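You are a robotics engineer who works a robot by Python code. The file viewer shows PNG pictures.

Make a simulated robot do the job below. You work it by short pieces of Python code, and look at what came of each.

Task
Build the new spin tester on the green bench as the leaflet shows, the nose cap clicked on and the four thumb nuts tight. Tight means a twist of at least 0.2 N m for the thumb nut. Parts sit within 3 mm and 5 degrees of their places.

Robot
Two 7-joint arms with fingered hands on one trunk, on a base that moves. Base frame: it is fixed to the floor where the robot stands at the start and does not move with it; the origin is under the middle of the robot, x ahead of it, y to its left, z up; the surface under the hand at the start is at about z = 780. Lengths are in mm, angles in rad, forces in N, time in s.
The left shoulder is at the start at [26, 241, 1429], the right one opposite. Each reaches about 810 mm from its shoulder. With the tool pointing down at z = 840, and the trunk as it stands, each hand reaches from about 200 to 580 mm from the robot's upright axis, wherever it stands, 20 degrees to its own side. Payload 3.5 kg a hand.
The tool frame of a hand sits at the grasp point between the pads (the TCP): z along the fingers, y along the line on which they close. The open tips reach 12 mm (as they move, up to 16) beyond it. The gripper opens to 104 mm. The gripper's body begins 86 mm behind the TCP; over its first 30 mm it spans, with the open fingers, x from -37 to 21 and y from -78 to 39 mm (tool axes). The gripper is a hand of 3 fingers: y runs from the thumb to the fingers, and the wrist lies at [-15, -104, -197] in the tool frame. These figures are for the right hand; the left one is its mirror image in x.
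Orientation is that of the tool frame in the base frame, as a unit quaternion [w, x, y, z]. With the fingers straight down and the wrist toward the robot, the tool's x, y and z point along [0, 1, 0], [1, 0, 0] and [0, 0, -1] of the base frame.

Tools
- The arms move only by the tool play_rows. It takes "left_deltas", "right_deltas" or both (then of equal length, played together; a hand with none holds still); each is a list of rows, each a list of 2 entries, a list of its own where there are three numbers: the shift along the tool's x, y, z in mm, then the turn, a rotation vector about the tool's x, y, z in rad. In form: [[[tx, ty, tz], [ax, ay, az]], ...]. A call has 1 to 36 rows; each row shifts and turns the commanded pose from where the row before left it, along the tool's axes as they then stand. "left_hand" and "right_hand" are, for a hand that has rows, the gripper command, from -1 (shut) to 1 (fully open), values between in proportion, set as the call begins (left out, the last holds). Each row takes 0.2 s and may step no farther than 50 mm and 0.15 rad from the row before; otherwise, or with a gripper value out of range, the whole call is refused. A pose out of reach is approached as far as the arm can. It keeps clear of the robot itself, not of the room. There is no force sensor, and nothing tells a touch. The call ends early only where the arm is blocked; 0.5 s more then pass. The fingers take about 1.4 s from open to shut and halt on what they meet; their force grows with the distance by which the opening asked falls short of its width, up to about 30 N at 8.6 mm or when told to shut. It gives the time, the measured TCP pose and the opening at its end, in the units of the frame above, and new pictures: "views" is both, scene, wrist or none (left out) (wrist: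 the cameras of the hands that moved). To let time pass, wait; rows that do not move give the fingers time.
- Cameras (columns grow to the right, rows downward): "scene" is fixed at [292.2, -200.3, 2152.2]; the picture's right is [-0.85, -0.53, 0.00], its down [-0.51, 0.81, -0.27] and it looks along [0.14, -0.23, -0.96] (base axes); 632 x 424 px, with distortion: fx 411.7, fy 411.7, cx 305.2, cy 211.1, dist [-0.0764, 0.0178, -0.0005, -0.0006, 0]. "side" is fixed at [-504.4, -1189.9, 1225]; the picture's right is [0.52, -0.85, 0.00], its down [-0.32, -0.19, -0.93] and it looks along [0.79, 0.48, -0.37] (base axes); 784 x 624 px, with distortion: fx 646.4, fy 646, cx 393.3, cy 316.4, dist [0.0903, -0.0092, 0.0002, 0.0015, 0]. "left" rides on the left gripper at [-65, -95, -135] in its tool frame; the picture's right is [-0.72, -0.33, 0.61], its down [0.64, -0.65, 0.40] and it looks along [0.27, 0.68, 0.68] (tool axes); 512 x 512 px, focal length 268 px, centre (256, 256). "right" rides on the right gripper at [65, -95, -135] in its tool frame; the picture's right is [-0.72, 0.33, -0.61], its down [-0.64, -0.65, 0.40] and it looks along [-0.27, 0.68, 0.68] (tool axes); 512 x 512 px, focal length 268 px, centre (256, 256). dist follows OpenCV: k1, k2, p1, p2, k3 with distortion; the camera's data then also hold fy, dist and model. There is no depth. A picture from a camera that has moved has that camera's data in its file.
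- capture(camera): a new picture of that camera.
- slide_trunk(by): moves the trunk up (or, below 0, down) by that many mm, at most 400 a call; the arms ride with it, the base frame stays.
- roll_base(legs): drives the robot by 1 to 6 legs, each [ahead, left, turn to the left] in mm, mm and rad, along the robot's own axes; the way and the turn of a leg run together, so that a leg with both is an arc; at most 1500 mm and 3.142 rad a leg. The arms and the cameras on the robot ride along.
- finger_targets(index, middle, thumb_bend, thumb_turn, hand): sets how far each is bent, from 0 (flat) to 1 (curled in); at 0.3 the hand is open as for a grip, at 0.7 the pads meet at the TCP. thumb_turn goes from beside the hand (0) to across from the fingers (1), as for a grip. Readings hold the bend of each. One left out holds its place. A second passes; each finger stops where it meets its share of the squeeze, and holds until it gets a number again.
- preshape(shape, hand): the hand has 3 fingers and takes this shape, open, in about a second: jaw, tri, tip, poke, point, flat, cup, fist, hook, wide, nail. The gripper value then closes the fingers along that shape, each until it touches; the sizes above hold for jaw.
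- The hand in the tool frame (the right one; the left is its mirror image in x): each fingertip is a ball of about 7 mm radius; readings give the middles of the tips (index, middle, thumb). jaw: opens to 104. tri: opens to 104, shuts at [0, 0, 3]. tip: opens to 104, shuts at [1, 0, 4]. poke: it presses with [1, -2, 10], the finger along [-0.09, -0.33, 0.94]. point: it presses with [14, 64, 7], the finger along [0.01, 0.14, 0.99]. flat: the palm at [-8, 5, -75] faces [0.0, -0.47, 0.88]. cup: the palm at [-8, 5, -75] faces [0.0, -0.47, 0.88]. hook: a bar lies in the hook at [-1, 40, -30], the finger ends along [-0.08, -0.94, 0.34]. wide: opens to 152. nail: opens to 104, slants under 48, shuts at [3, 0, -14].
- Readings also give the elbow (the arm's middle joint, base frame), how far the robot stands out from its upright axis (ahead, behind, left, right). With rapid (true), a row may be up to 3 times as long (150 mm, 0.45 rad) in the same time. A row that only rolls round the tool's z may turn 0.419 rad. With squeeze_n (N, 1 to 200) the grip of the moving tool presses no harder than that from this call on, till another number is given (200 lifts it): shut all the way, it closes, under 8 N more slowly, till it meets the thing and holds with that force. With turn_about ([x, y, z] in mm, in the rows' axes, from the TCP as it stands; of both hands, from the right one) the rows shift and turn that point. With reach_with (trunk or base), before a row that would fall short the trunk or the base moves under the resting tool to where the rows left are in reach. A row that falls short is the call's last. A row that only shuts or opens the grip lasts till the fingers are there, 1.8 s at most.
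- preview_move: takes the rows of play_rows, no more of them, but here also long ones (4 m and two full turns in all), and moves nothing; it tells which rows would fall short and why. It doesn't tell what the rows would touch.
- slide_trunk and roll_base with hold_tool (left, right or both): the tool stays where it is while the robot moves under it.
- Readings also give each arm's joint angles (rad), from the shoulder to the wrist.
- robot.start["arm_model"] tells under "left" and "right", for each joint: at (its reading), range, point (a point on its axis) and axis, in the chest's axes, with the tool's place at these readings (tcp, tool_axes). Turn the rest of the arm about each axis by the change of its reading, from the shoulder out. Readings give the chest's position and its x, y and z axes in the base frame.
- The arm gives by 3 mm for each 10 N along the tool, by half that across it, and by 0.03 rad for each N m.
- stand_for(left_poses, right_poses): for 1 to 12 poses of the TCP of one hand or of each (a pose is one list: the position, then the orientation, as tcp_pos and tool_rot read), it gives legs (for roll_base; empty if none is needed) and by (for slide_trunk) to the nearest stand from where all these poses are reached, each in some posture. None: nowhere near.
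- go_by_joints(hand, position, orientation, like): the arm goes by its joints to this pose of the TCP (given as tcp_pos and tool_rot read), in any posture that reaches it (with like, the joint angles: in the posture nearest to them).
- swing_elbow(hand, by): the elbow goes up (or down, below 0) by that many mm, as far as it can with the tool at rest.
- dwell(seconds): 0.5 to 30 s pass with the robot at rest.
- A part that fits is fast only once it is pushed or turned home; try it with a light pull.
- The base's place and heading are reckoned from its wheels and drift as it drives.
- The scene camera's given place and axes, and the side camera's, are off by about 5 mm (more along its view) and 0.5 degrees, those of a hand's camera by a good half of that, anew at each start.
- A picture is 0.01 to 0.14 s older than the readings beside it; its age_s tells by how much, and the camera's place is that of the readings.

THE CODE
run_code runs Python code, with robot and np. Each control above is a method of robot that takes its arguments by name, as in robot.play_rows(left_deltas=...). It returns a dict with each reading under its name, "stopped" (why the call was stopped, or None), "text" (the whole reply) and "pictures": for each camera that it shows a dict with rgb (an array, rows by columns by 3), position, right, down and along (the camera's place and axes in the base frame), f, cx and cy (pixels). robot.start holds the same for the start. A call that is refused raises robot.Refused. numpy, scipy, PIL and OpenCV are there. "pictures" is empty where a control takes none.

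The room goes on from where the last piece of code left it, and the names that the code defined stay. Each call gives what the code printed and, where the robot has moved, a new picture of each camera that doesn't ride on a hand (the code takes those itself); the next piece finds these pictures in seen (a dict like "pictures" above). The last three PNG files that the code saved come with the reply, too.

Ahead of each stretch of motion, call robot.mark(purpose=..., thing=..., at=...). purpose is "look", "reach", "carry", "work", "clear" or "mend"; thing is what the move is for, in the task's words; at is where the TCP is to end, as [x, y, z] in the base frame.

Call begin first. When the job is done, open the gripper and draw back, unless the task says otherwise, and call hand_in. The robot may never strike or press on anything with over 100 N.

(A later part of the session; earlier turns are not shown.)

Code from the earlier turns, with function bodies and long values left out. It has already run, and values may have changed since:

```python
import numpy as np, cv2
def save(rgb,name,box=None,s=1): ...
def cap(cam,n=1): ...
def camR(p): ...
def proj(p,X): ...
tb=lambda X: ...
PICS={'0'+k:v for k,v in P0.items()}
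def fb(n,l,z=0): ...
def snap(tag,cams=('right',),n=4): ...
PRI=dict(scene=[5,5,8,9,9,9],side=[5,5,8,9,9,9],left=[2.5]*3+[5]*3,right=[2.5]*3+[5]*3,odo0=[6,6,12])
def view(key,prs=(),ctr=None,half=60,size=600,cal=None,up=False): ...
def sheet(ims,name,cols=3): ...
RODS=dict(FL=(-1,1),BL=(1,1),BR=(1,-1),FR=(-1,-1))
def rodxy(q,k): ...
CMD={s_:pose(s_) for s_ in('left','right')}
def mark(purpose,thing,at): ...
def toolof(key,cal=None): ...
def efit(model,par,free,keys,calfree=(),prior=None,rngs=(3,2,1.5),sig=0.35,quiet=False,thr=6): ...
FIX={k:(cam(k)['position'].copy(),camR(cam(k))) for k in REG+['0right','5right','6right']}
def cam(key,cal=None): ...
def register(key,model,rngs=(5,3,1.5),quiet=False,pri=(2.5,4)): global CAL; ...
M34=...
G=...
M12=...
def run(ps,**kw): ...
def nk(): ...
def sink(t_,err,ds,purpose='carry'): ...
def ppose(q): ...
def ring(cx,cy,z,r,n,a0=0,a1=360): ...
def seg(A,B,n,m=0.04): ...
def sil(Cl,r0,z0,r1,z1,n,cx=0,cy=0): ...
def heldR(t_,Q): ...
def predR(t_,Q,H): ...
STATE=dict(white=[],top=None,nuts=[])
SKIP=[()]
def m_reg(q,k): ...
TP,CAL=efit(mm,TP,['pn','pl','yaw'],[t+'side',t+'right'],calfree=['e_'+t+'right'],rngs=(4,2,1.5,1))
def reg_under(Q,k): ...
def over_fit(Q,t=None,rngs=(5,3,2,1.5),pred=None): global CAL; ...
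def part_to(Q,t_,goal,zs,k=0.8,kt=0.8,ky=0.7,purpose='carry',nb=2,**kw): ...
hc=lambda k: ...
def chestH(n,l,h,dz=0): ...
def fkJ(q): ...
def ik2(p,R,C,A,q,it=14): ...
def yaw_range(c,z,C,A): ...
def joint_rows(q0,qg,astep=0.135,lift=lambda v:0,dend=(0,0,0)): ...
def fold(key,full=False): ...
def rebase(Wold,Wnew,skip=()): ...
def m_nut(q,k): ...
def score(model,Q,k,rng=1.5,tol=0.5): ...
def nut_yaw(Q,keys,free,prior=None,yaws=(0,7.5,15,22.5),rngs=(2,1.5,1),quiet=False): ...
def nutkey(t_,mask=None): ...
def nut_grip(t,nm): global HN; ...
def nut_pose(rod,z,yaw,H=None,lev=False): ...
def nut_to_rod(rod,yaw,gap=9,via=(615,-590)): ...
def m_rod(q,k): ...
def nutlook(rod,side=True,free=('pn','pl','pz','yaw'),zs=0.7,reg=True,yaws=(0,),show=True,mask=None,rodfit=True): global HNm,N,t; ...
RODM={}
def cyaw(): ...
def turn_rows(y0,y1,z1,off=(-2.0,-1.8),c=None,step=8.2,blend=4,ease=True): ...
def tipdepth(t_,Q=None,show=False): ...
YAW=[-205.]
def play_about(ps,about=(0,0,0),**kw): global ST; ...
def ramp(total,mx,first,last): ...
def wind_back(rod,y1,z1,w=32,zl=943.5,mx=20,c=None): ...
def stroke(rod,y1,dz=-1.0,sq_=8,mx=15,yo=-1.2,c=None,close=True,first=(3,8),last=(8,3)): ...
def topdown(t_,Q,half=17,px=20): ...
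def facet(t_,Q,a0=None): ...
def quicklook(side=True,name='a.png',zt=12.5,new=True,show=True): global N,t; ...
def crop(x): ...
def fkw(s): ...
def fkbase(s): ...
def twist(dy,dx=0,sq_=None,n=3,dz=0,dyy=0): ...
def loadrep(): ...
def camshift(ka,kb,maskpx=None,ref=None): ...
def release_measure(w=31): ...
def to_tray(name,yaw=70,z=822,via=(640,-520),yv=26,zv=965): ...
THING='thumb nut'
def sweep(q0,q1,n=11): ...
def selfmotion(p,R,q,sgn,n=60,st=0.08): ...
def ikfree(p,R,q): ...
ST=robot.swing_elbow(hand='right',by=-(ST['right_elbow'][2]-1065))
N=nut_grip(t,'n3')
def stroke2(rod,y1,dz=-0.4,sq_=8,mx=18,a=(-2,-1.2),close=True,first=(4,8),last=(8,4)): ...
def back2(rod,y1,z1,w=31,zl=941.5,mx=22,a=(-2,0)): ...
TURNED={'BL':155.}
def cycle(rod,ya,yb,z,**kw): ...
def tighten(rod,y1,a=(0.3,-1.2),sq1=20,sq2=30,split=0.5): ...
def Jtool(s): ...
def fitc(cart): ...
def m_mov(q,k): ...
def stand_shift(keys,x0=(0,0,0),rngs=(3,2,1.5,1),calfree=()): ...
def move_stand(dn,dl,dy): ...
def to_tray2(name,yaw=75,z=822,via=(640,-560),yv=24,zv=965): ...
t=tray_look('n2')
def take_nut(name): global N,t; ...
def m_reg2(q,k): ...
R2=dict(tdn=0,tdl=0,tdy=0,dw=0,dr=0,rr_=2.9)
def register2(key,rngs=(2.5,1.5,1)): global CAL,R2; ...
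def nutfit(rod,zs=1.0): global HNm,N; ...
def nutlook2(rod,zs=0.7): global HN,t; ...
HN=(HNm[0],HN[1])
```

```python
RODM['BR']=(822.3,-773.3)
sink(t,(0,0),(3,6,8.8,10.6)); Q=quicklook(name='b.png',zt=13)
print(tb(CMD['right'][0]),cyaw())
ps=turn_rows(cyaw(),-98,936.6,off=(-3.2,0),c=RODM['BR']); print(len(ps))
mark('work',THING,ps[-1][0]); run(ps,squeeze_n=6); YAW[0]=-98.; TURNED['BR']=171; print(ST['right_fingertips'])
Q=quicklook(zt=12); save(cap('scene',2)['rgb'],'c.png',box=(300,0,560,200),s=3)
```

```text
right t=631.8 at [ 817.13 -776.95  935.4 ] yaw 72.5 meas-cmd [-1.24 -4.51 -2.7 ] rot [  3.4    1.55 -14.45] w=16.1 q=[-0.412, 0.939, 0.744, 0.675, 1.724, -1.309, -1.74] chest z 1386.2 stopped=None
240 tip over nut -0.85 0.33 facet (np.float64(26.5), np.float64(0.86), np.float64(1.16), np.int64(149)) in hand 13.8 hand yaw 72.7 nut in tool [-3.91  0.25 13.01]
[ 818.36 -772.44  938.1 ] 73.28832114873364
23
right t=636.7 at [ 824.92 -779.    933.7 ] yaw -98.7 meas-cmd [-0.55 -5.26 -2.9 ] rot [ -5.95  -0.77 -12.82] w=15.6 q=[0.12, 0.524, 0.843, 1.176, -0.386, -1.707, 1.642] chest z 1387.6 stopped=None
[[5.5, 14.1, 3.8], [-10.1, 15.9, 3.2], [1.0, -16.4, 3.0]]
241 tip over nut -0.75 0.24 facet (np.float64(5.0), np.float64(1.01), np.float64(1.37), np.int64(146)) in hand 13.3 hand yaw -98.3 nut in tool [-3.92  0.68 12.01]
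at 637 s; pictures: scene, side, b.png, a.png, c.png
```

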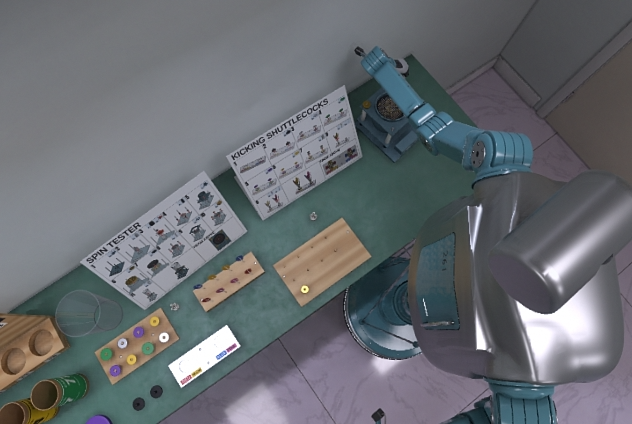

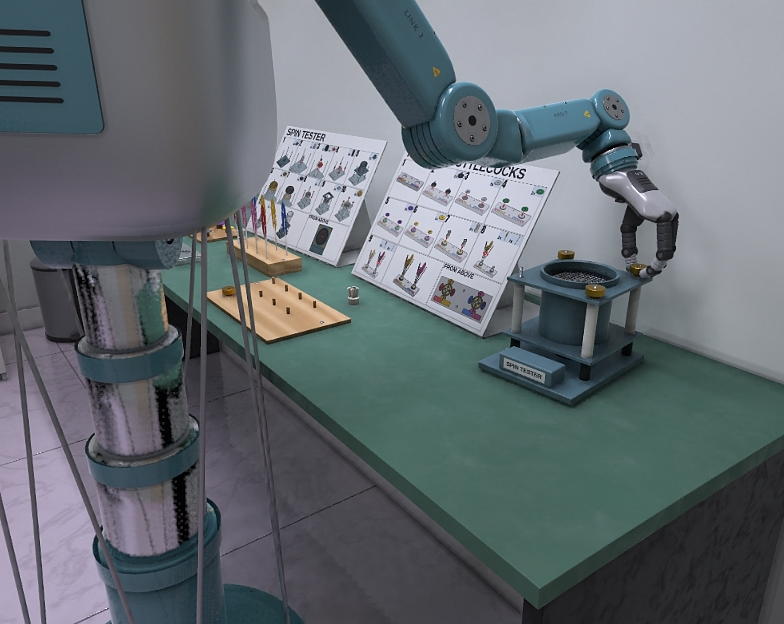

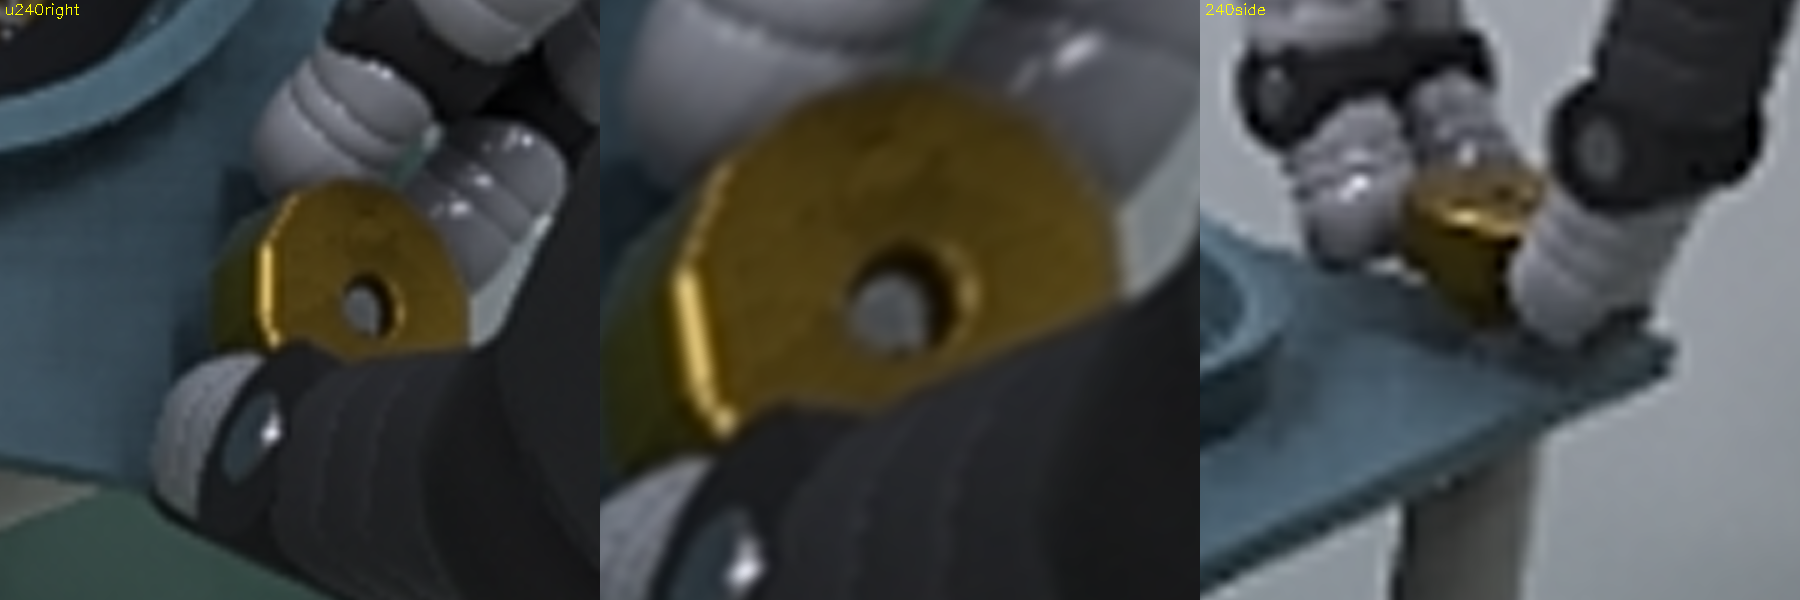

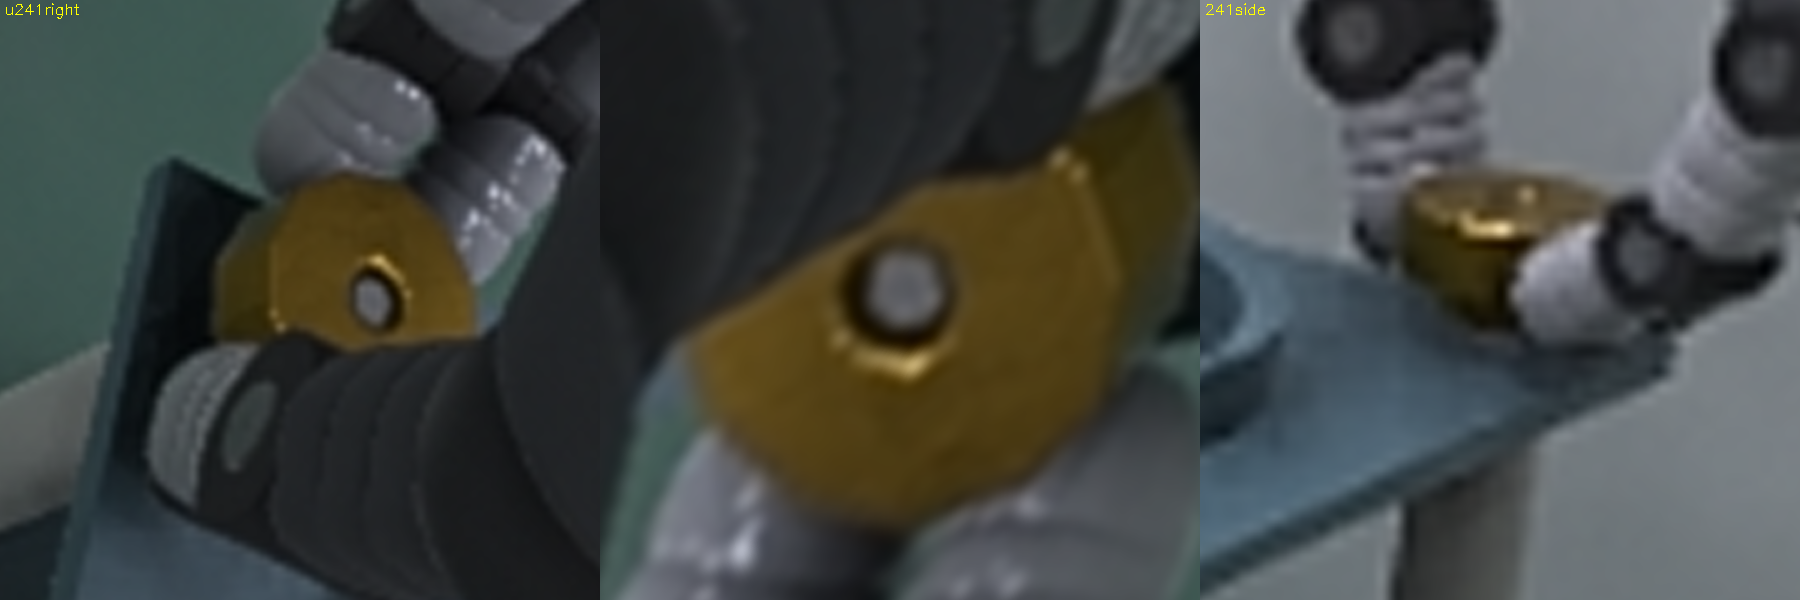

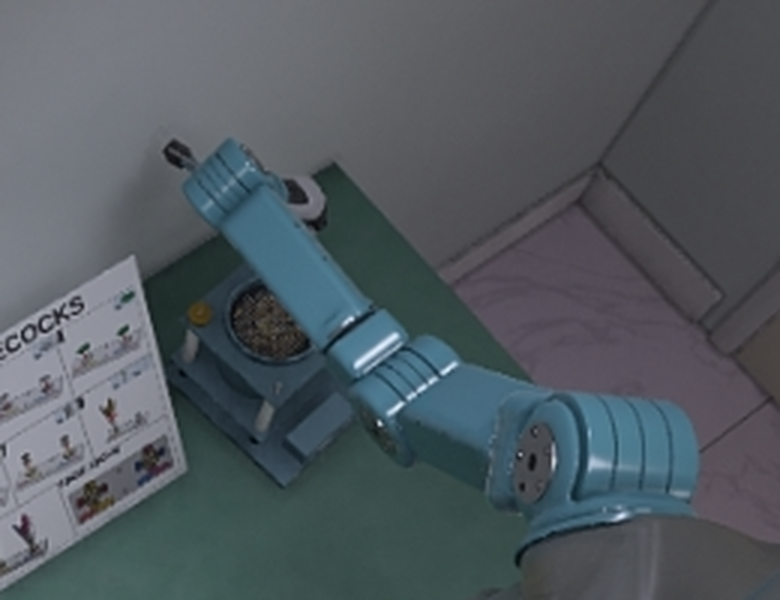

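```python
for z,dz in ((938.0,-1.4),(937.4,-0.8),(936.9,-0.5)):
    if not cycle('BR',75,-98,z,dz=dz): print('check'); break
print(TURNED); Q=quicklook()
```

```text
right t=640.7 at [ 820.29 -777.25  932.4 ] yaw 74.1 meas-cmd [-0.08 -4.47 -5.6 ] rot [  4.26  -3.72 -16.49] w=31.4 q=[-0.368, 0.979, 0.654, 0.592, 1.784, -1.312, -1.806] chest z 1387.6 stopped=None
right t=644.3 at [ 822.58 -779.87  931.8 ] yaw -98.9 meas-cmd [-1.54 -5.11 -4.8 ] rot [ -5.7   -2.75 -15.29] w=18.4 q=[0.134, 0.503, 0.876, 1.183, -0.422, -1.695, 1.618] chest z 1387.4 stopped=None
    [[5.7, 13.8, 3.9], [-10.4, 14.8, 3.6], [0.7, -18.1, 3.2]]
right t=648.3 at [ 819.82 -776.91  933.3 ] yaw 74.3 meas-cmd [-0.55 -4.13 -4.1 ] rot [ -2.    -0.13 -12.72] w=30.4 q=[-0.377, 0.969, 0.686, 0.616, 1.751, -1.318, -1.792] chest z 1387.5 stopped=None
right t=652.1 at [ 823.34 -779.88  932.8 ] yaw -98.9 meas-cmd [-0.78 -5.11 -3.8 ] rot [  0.     0.   -15.29] w=19.2 q=[0.127, 0.504, 0.873, 1.19, -0.408, -1.703, 1.618] chest z 1386.7 stopped=None
    [[6.6, 15.8, 2.3], [-10.9, 15.4, 2.6], [0.2, -17.4, 3.1]]
right t=656.2 at [ 818.95 -777.16  931.9 ] yaw 74.2 meas-cmd [-1.42 -4.38 -5.  ] rot [  3.86   2.26 -14.61] w=31.2 q=[-0.351, 0.977, 0.66, 0.576, 1.763, -1.323, -1.813] chest z 1388.2 stopped=None
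right t=660.0 at [ 823.52 -778.5   931.  ] yaw -99.3 meas-cmd [-0.59 -3.74 -5.4 ] rot [ -4.22   1.47 -23.53] w=17.7 q=[0.136, 0.506, 0.873, 1.178, -0.421, -1.702, 1.625] chest z 1386.1 stopped=None
    [[7.3, 13.8, 4.7], [-11.3, 13.0, 3.2], [0.1, -19.2, 3.0]]
{'BL': 1719.0, 'BR': 690}
242 tip over nut 0.1 0.31 facet (np.float64(9.5), np.float64(1.03), np.float64(1.36), np.int64(162)) in hand 18.4 hand yaw -98.9 nut in tool [-2.91  0.45 12.51]
at 660 s; pictures: scene, side, a.png
```

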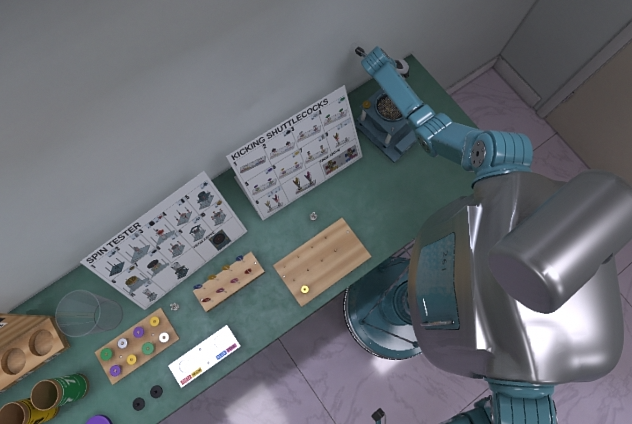

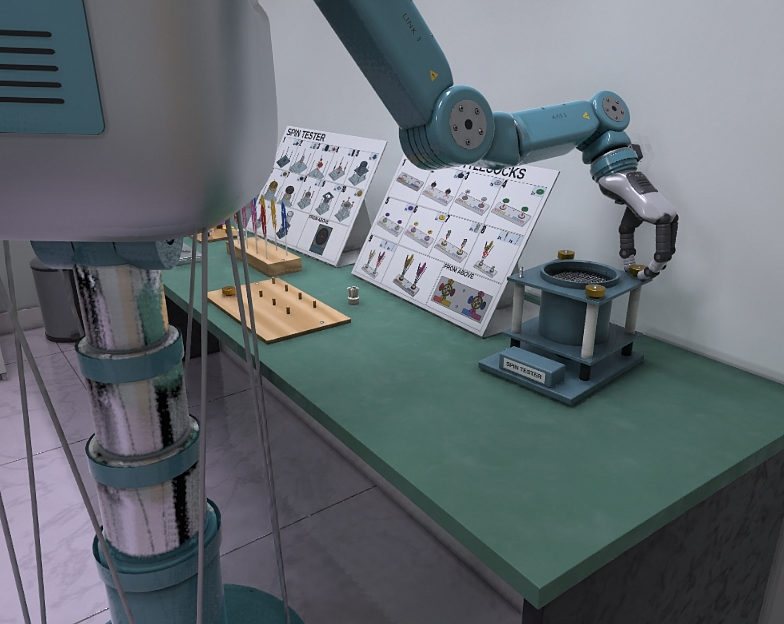

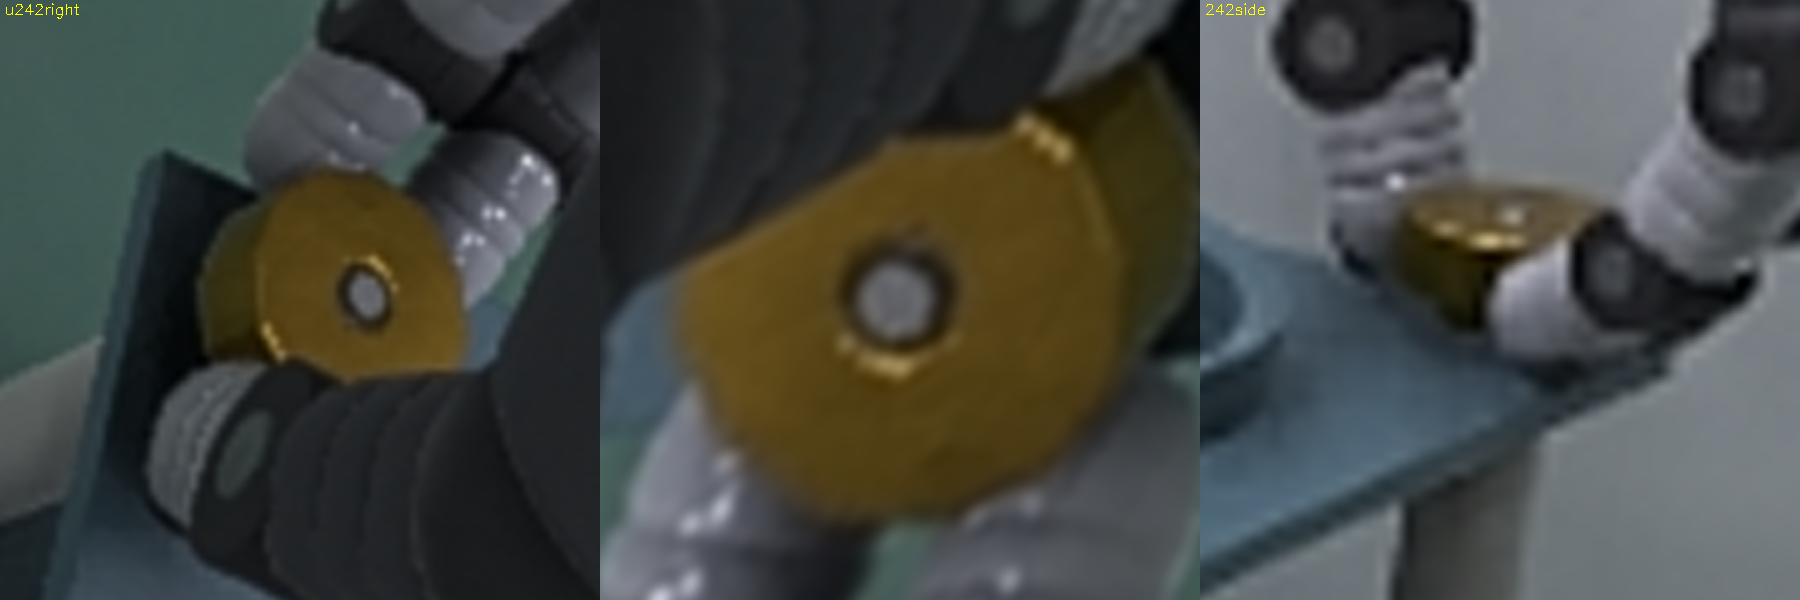

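```python
for z in (937.3,936.9,936.5,936.1):
    if not cycle('BR',75,-98,z): print('check'); break
print(TURNED); Q=quicklook()
```

```text
right t=664.0 at [ 817.99 -776.7   933.5 ] yaw 74.3 meas-cmd [-2.37 -3.91 -3.8 ] rot [  3.99   0.27 -12.72] w=31.7 q=[-0.379, 0.974, 0.665, 0.606, 1.78, -1.314, -1.799] chest z 1386.1 stopped=None
right t=668.1 at [ 824.58 -780.01  932.8 ] yaw -99.1 meas-cmd [ 0.47 -5.24 -4.1 ] rot [  0.26  -1.98 -19.14] w=19.7 q=[0.15, 0.497, 0.895, 1.18, -0.443, -1.691, 1.602] chest z 1385.6 stopped=None
    [[6.1, 12.4, 4.1], [-10.8, 15.8, 3.5], [1.5, -18.0, 1.7]]
right t=671.9 at [ 820.61 -777.77  933.4 ] yaw 74.1 meas-cmd [ 0.24 -4.99 -3.5 ] rot [  6.39  -5.58 -16.49] w=31.8 q=[-0.351, 0.972, 0.681, 0.579, 1.747, -1.328, -1.813] chest z 1386.0 stopped=None
right t=675.5 at [ 824.05 -780.02  932.2 ] yaw -99.0 meas-cmd [-0.07 -5.25 -4.3 ] rot [  2.24  -1.73 -17.21] w=17.1 q=[0.136, 0.503, 0.883, 1.189, -0.424, -1.702, 1.609] chest z 1385.6 stopped=None
    [[5.1, 15.4, 3.2], [-11.0, 14.7, 4.5], [0.2, -19.5, 2.8]]
right t=679.5 at [ 819.49 -778.45  931.7 ] yaw 74.2 meas-cmd [-0.88 -5.67 -4.8 ] rot [ -0.27   3.99 -14.61] w=31.4 q=[-0.361, 0.974, 0.674, 0.593, 1.752, -1.323, -1.801] chest z 1385.9 stopped=None
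right t=683.6 at [ 823.87 -778.03  932.  ] yaw -99.1 meas-cmd [-0.25 -3.27 -4.1 ] rot [ -3.45  -4.48 -19.14] w=20.3 q=[0.134, 0.503, 0.873, 1.185, -0.419, -1.7, 1.623] chest z 1385.7 stopped=None
    [[6.3, 15.8, 3.1], [-10.9, 15.5, 2.9], [0.3, -18.9, 2.8]]
right t=687.7 at [ 818.42 -779.01  931.6 ] yaw 73.7 meas-cmd [-1.95 -6.23 -4.5 ] rot [  3.86   2.27 -23.48] w=29.1 q=[-0.375, 0.972, 0.667, 0.6, 1.775, -1.312, -1.796] chest z 1386.2 stopped=None
right t=691.8 at [ 825.84 -779.38  932.3 ] yaw -99.7 meas-cmd [ 1.72 -4.61 -3.4 ] rot [ -1.98  -0.26 -29.85] w=16.3 q=[0.166, 0.494, 0.904, 1.166, -0.464, -1.686, 1.604] chest z 1385.5 stopped=None
    [[6.3, 12.6, 4.1], [-11.5, 15.7, 4.0], [-0.1, -17.9, 2.8]]
{'BL': 1719.0, 'BR': 1382}
243 tip over nut 0.7 0.99 facet (np.float64(29.5), np.float64(0.92), np.float64(1.24), np.int64(142)) in hand 8.7 hand yaw -99.2 nut in tool [-2.96 -0.19 12.5 ]
at 692 s; pictures: scene, side, a.png
```

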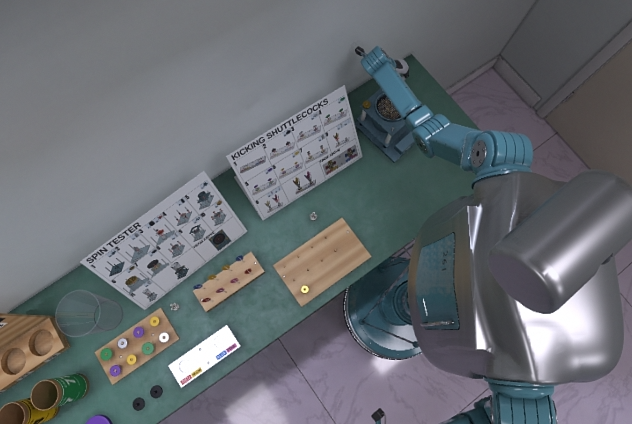

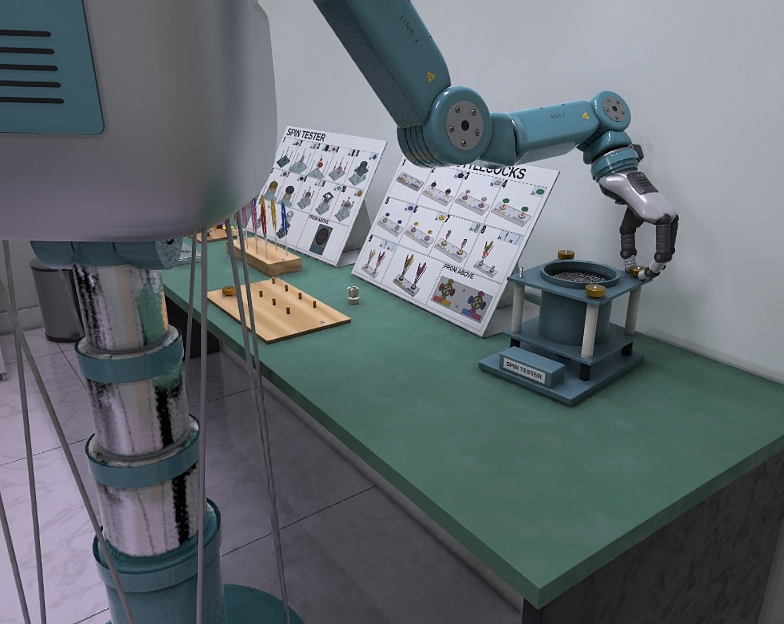

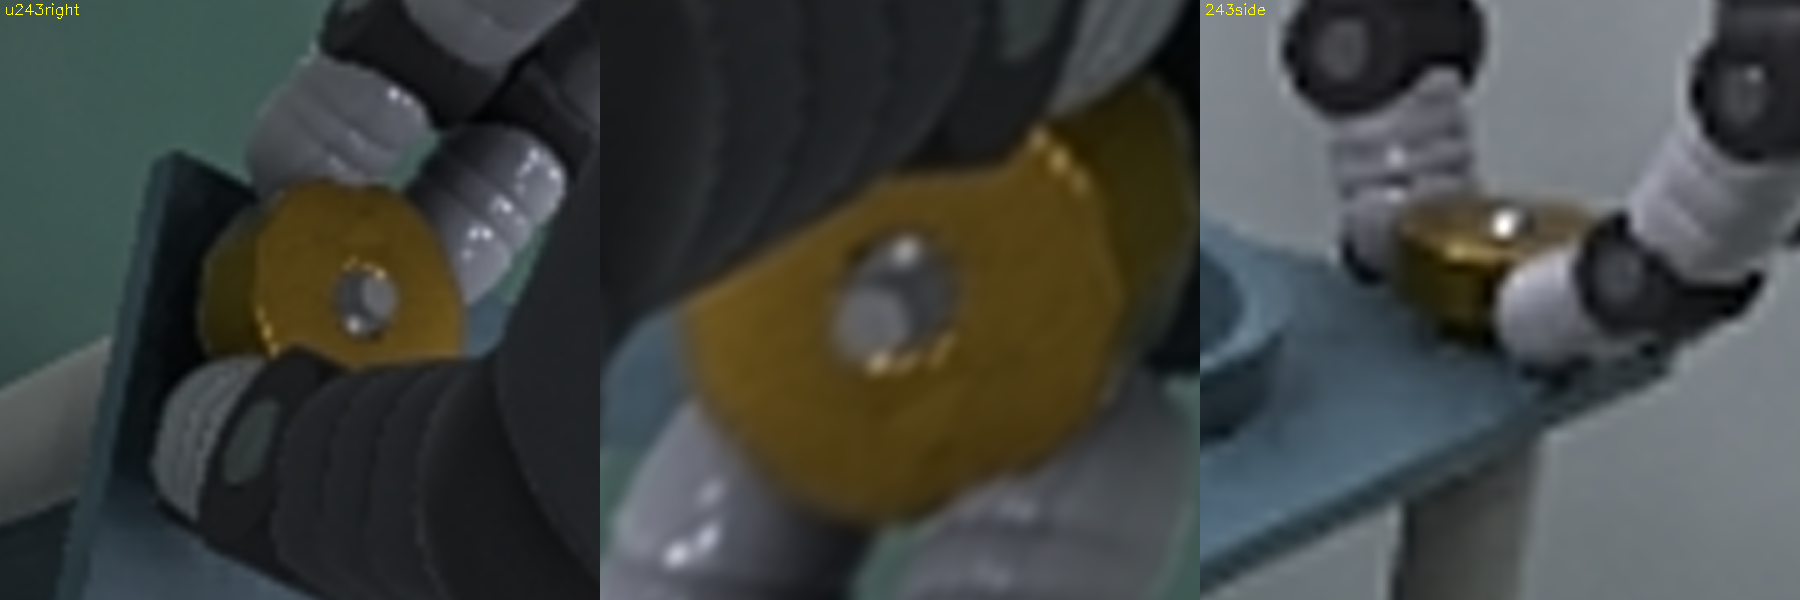

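```python
print(cycle('BR',75,-97,935.6)); loadrep()
print(TURNED); Q=quicklook()
```

```text
right t=695.9 at [ 820.46 -776.64  930.8 ] yaw 73.8 meas-cmd [ 0.1  -3.86 -4.8 ] rot [ -0.13   2.   -20.93] w=28.0 q=[-0.354, 0.963, 0.691, 0.595, 1.733, -1.323, -1.796] chest z 1385.5 stopped=None
right t=699.6 at [ 824.18 -780.07  931.7 ] yaw -98.3 meas-cmd [ 0.04 -5.34 -3.5 ] rot [ -3.69  -2.53 -22.03] w=5.8 q=[0.141, 0.494, 0.89, 1.187, -0.44, -1.684, 1.599] chest z 1385.6 stopped=None
    [[5.6, 9.0, 4.0], [-11.2, 11.1, 3.9], [-0.8, -15.0, 3.4]]
False
699.6 fk-cmd (tool) [0.3 5.5 4.6] [-4.  4. 22.] tcp-cmd [0.8 5.3 3.5] [-3.  3. 22.] [[5.6, 9.0, 4.0], [-11.2, 11.1, 3.9], [-0.8, -15.0, 3.4]] [0.68, 0.67, 0.68, 1.0]
{'BL': 1719.0, 'BR': 1554}
244 tip over nut 1.75 0.88 facet (np.float64(16.5), np.float64(1.11), np.float64(1.62), np.int64(95)) in hand 24.4 hand yaw -97.9 nut in tool [-2.42 -1.02 12.5 ]
at 700 s; pictures: scene, side, a.png
```

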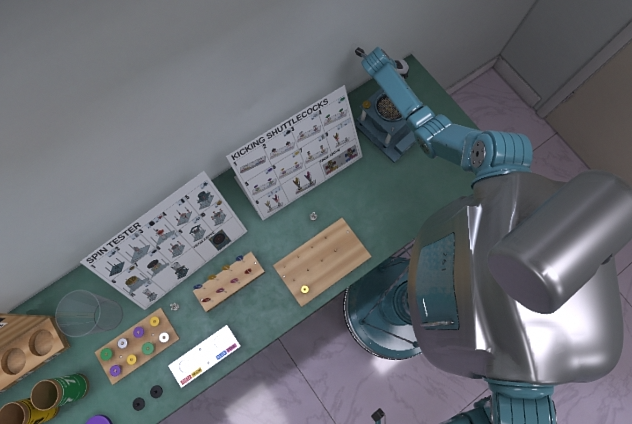

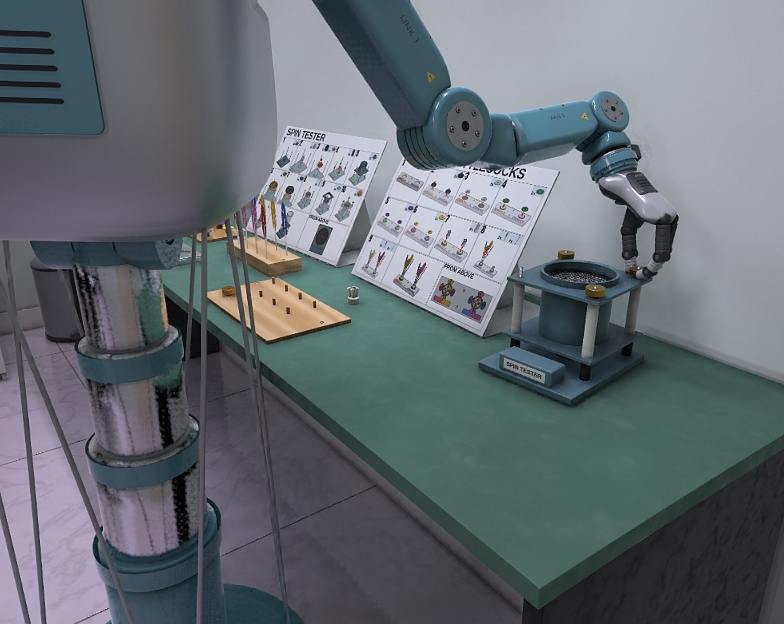

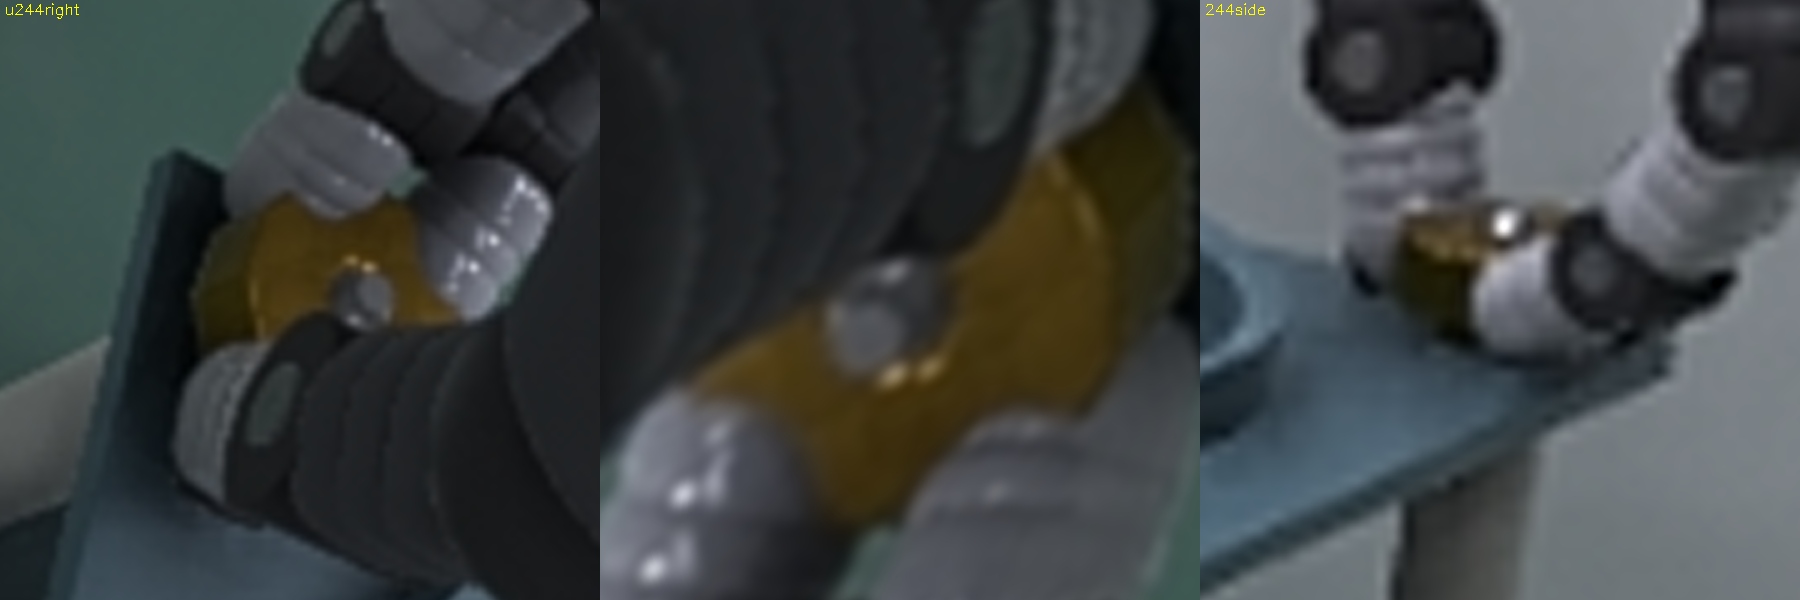

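```python
back2('BR',75,935.0,zl=940.5,w=32); Q=quicklook(name='b.png')
stroke2('BR',27,dz=-0.3,mx=10,a=(-1.2,-0.6)); TURNED['BR']+=48; loadrep()
Q=quicklook()
```

```text
right t=703.7 at [ 819.64 -776.22  931.3 ] yaw 74.1 meas-cmd [-0.73 -3.44 -3.7 ] rot [  4.12  -1.73 -16.49] w=31.8 q=[-0.346, 0.97, 0.675, 0.583, 1.742, -1.323, -1.806] chest z 1386.0 stopped=None
245 tip over nut -0.05 0.3 facet (np.float64(15.5), np.float64(0.65), np.float64(1.27), np.int64(154)) in hand 0.9 hand yaw 74.6 nut in tool [-1.63 -1.23 12.5 ]
right t=707.1 at [ 821.35 -776.16  930.3 ] yaw 25.9 meas-cmd [-0.94 -4.2  -4.4 ] rot [ -1.88   0.69 -19.86] w=10.9 q=[-0.768, 0.73, 0.805, 1.29, 1.428, -0.691, -0.586] chest z 1385.2 stopped=None
    [[5.8, 10.9, 4.0], [-12.1, 9.5, 4.9], [-0.3, -15.3, 1.7]]
707.1 fk-cmd (tool) [-4. -3.  5.] [ 2.  0. 19.] tcp-cmd [-3.4 -2.7  4.4] [ 1. -1. 20.] [[5.8, 10.9, 4.0], [-12.1, 9.5, 4.9], [-0.3, -15.3, 1.7]] [0.68, 0.69, 0.63, 1.0]
246 tip over nut -2.1 0.2 facet (np.float64(15.5), np.float64(1.07), np.float64(1.21), np.int64(110)) in hand 19.3 hand yaw 26.2 nut in tool [-1.35 -0.33 12.5 ]
at 707 s; pictures: scene, side, b.png, a.png
```

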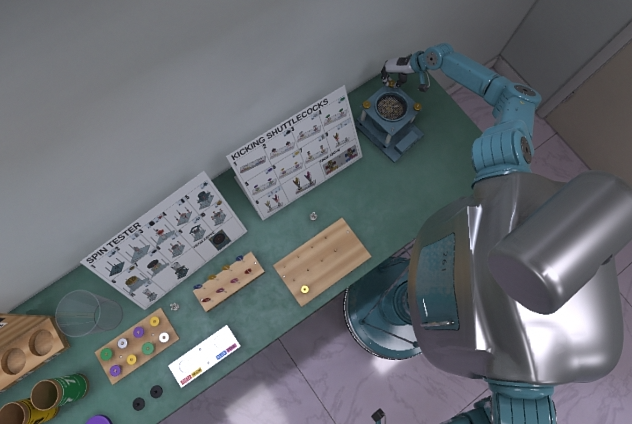

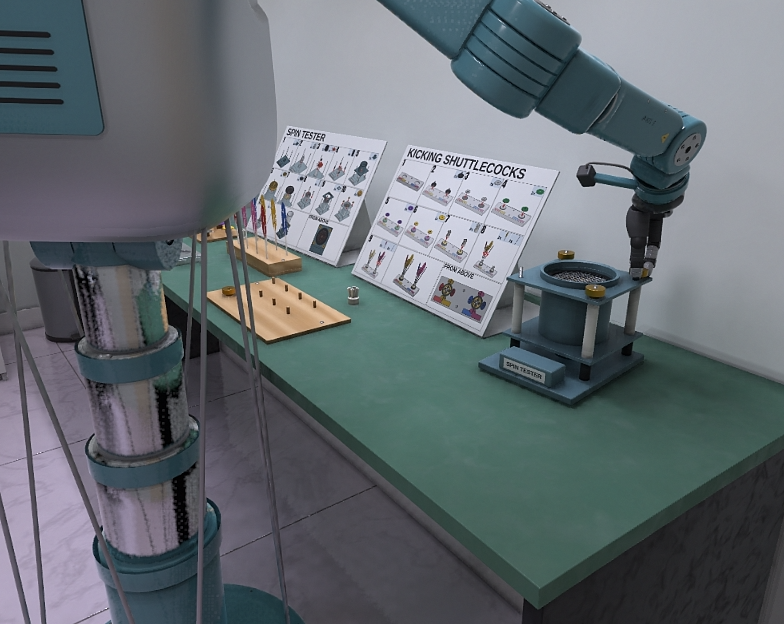

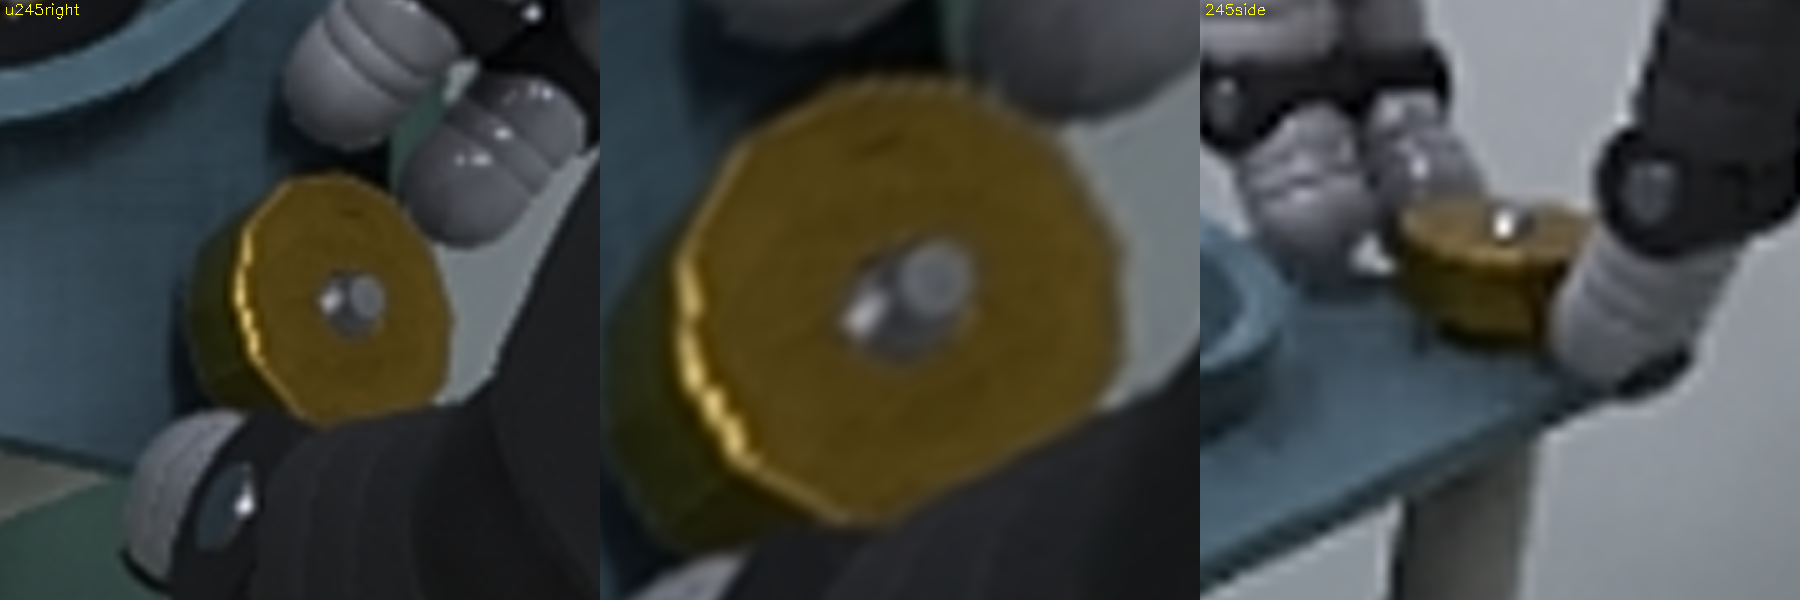

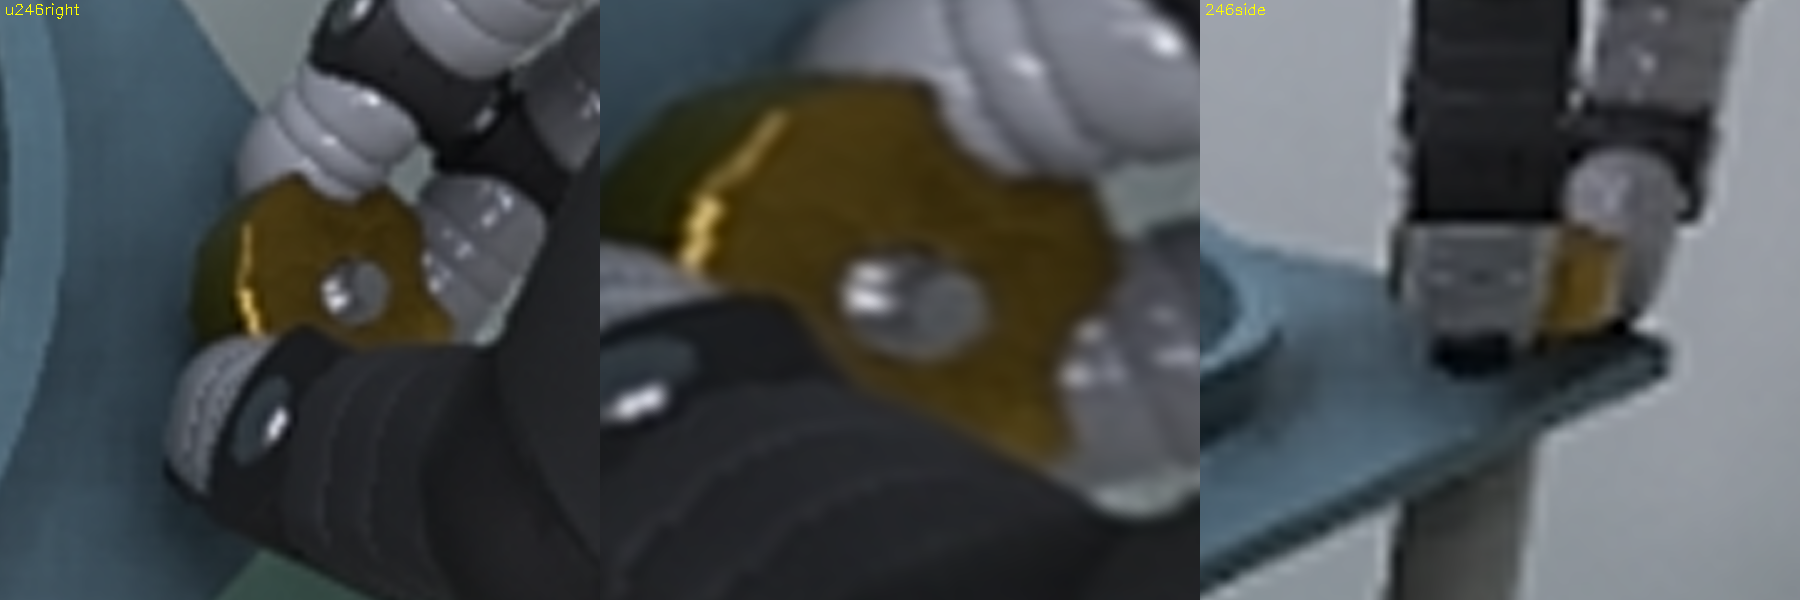

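```python
stroke2('BR',-21,dz=0,mx=8,a=(-1.2,-0.6),close=False,sq_=6); TURNED['BR']+=48; loadrep()
Q=quicklook()
```

```text
right t=708.8 at [ 823.28 -777.41  931.5 ] yaw -21.9 meas-cmd [-0.01 -5.02 -3.2 ] rot [  1.56  -9.88 -15.12] w=10.3 q=[-0.531, 0.504, 0.848, 1.573, 0.339, -0.99, 0.693] chest z 1385.2 stopped=None
    [[6.3, 10.4, 4.4], [-11.8, 9.8, 4.3], [-1.2, -15.6, 3.3]]
708.8 fk-cmd (tool) [-4.   0.7  4.6] [-7.  5. 15.] tcp-cmd [-4.7  1.8  3.2] [-9.  5. 15.] [[6.3, 10.4, 4.4], [-11.8, 9.8, 4.3], [-1.2, -15.6, 3.3]] [0.68, 0.68, 0.64, 1.0]
247 tip over nut -1.75 0.28 facet (np.float64(20.5), np.float64(1.07), np.float64(1.28), np.int64(98)) in hand 12.1 hand yaw -21.6 nut in tool [-2.36 -0.69 12.5 ]
at 709 s; pictures: scene, side, a.png
```

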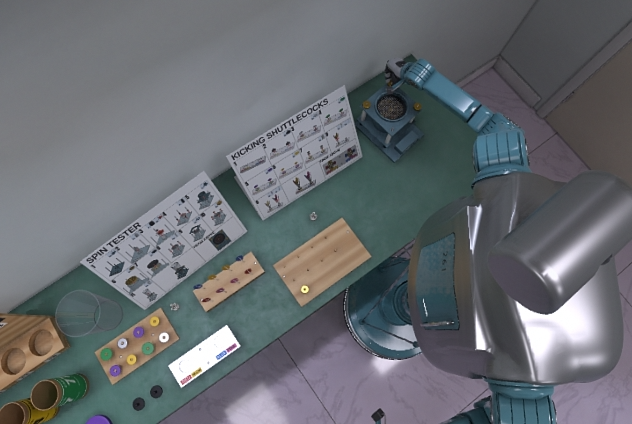

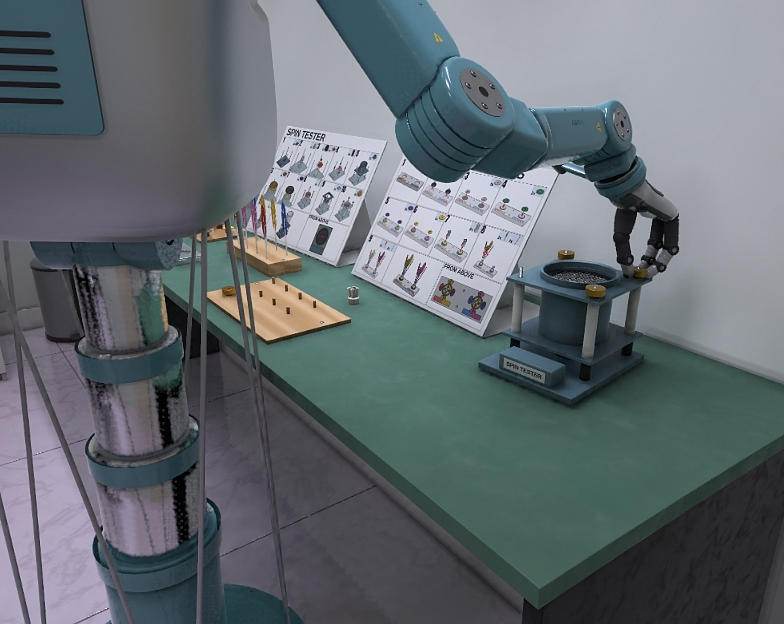

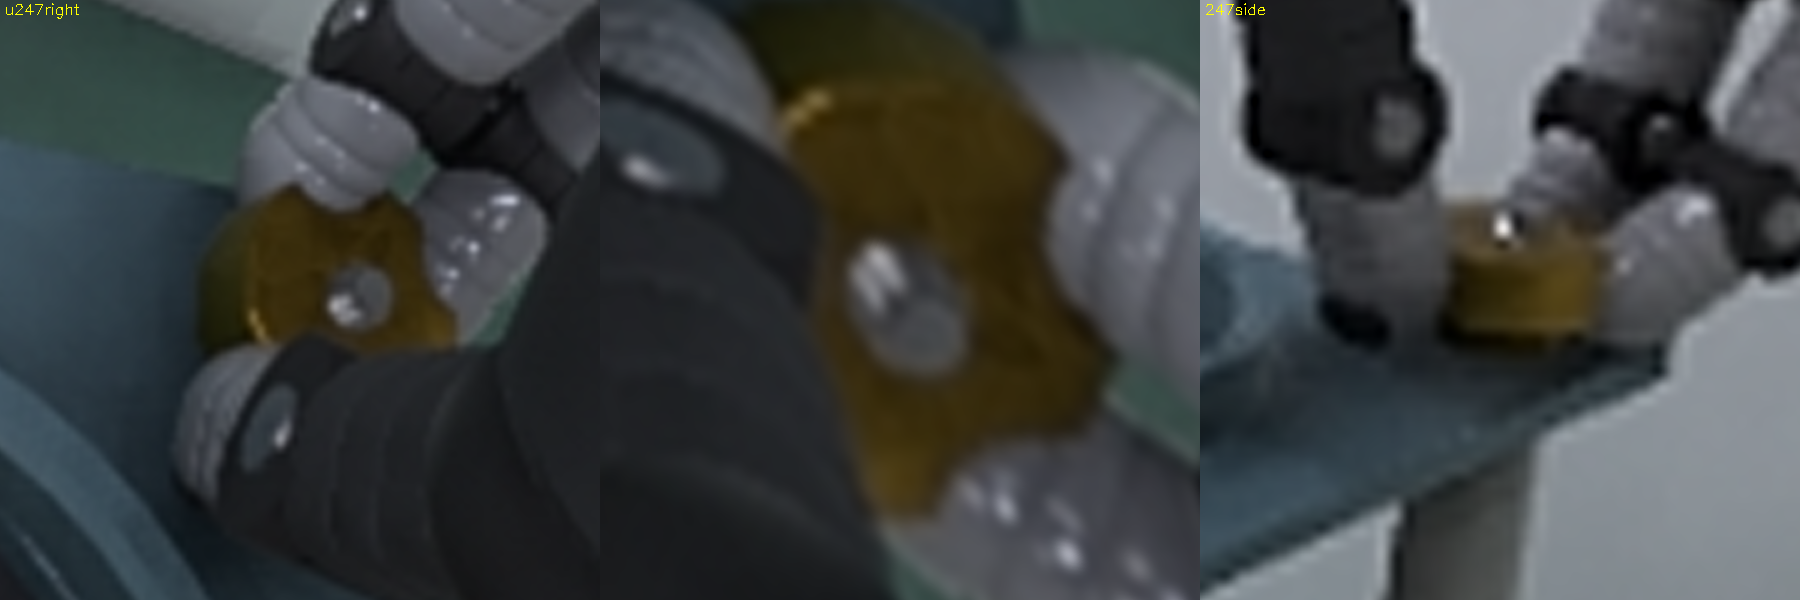

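```python
stroke2('BR',-66,dz=0,mx=8,a=(-1.2,-0.6),close=False,sq_=6); TURNED['BR']+=45; loadrep()
Q=quicklook()
```

```text
right t=710.6 at [ 821.01 -779.23  930.4 ] yaw -67.2 meas-cmd [-2.63 -5.87 -4.3 ] rot [ -1.84  -0.79 -20.69] w=9.5 q=[-0.164, 0.454, 0.831, 1.466, -0.175, -1.48, 1.283] chest z 1387.0 stopped=None
    [[5.8, 11.7, 4.2], [-11.6, 5.2, 2.9], [-3.1, -15.6, 1.1]]
710.6 fk-cmd (tool) [-5.9  5.1  4.5] [-4. -3. 23.] tcp-cmd [-4.7  4.4  4.3] [-2. -0. 21.] [[5.8, 11.7, 4.2], [-11.6, 5.2, 2.9], [-3.1, -15.6, 1.1]] [0.65, 0.7, 0.64, 1.0]
248 tip over nut -1.3 2.6 facet (np.float64(23.0), np.float64(0.78), np.float64(1.08), np.int64(59)) in hand 29.9 hand yaw -66.9 nut in tool [-0.49 -1.41 12.49]
at 711 s; pictures: scene, side, a.png
```

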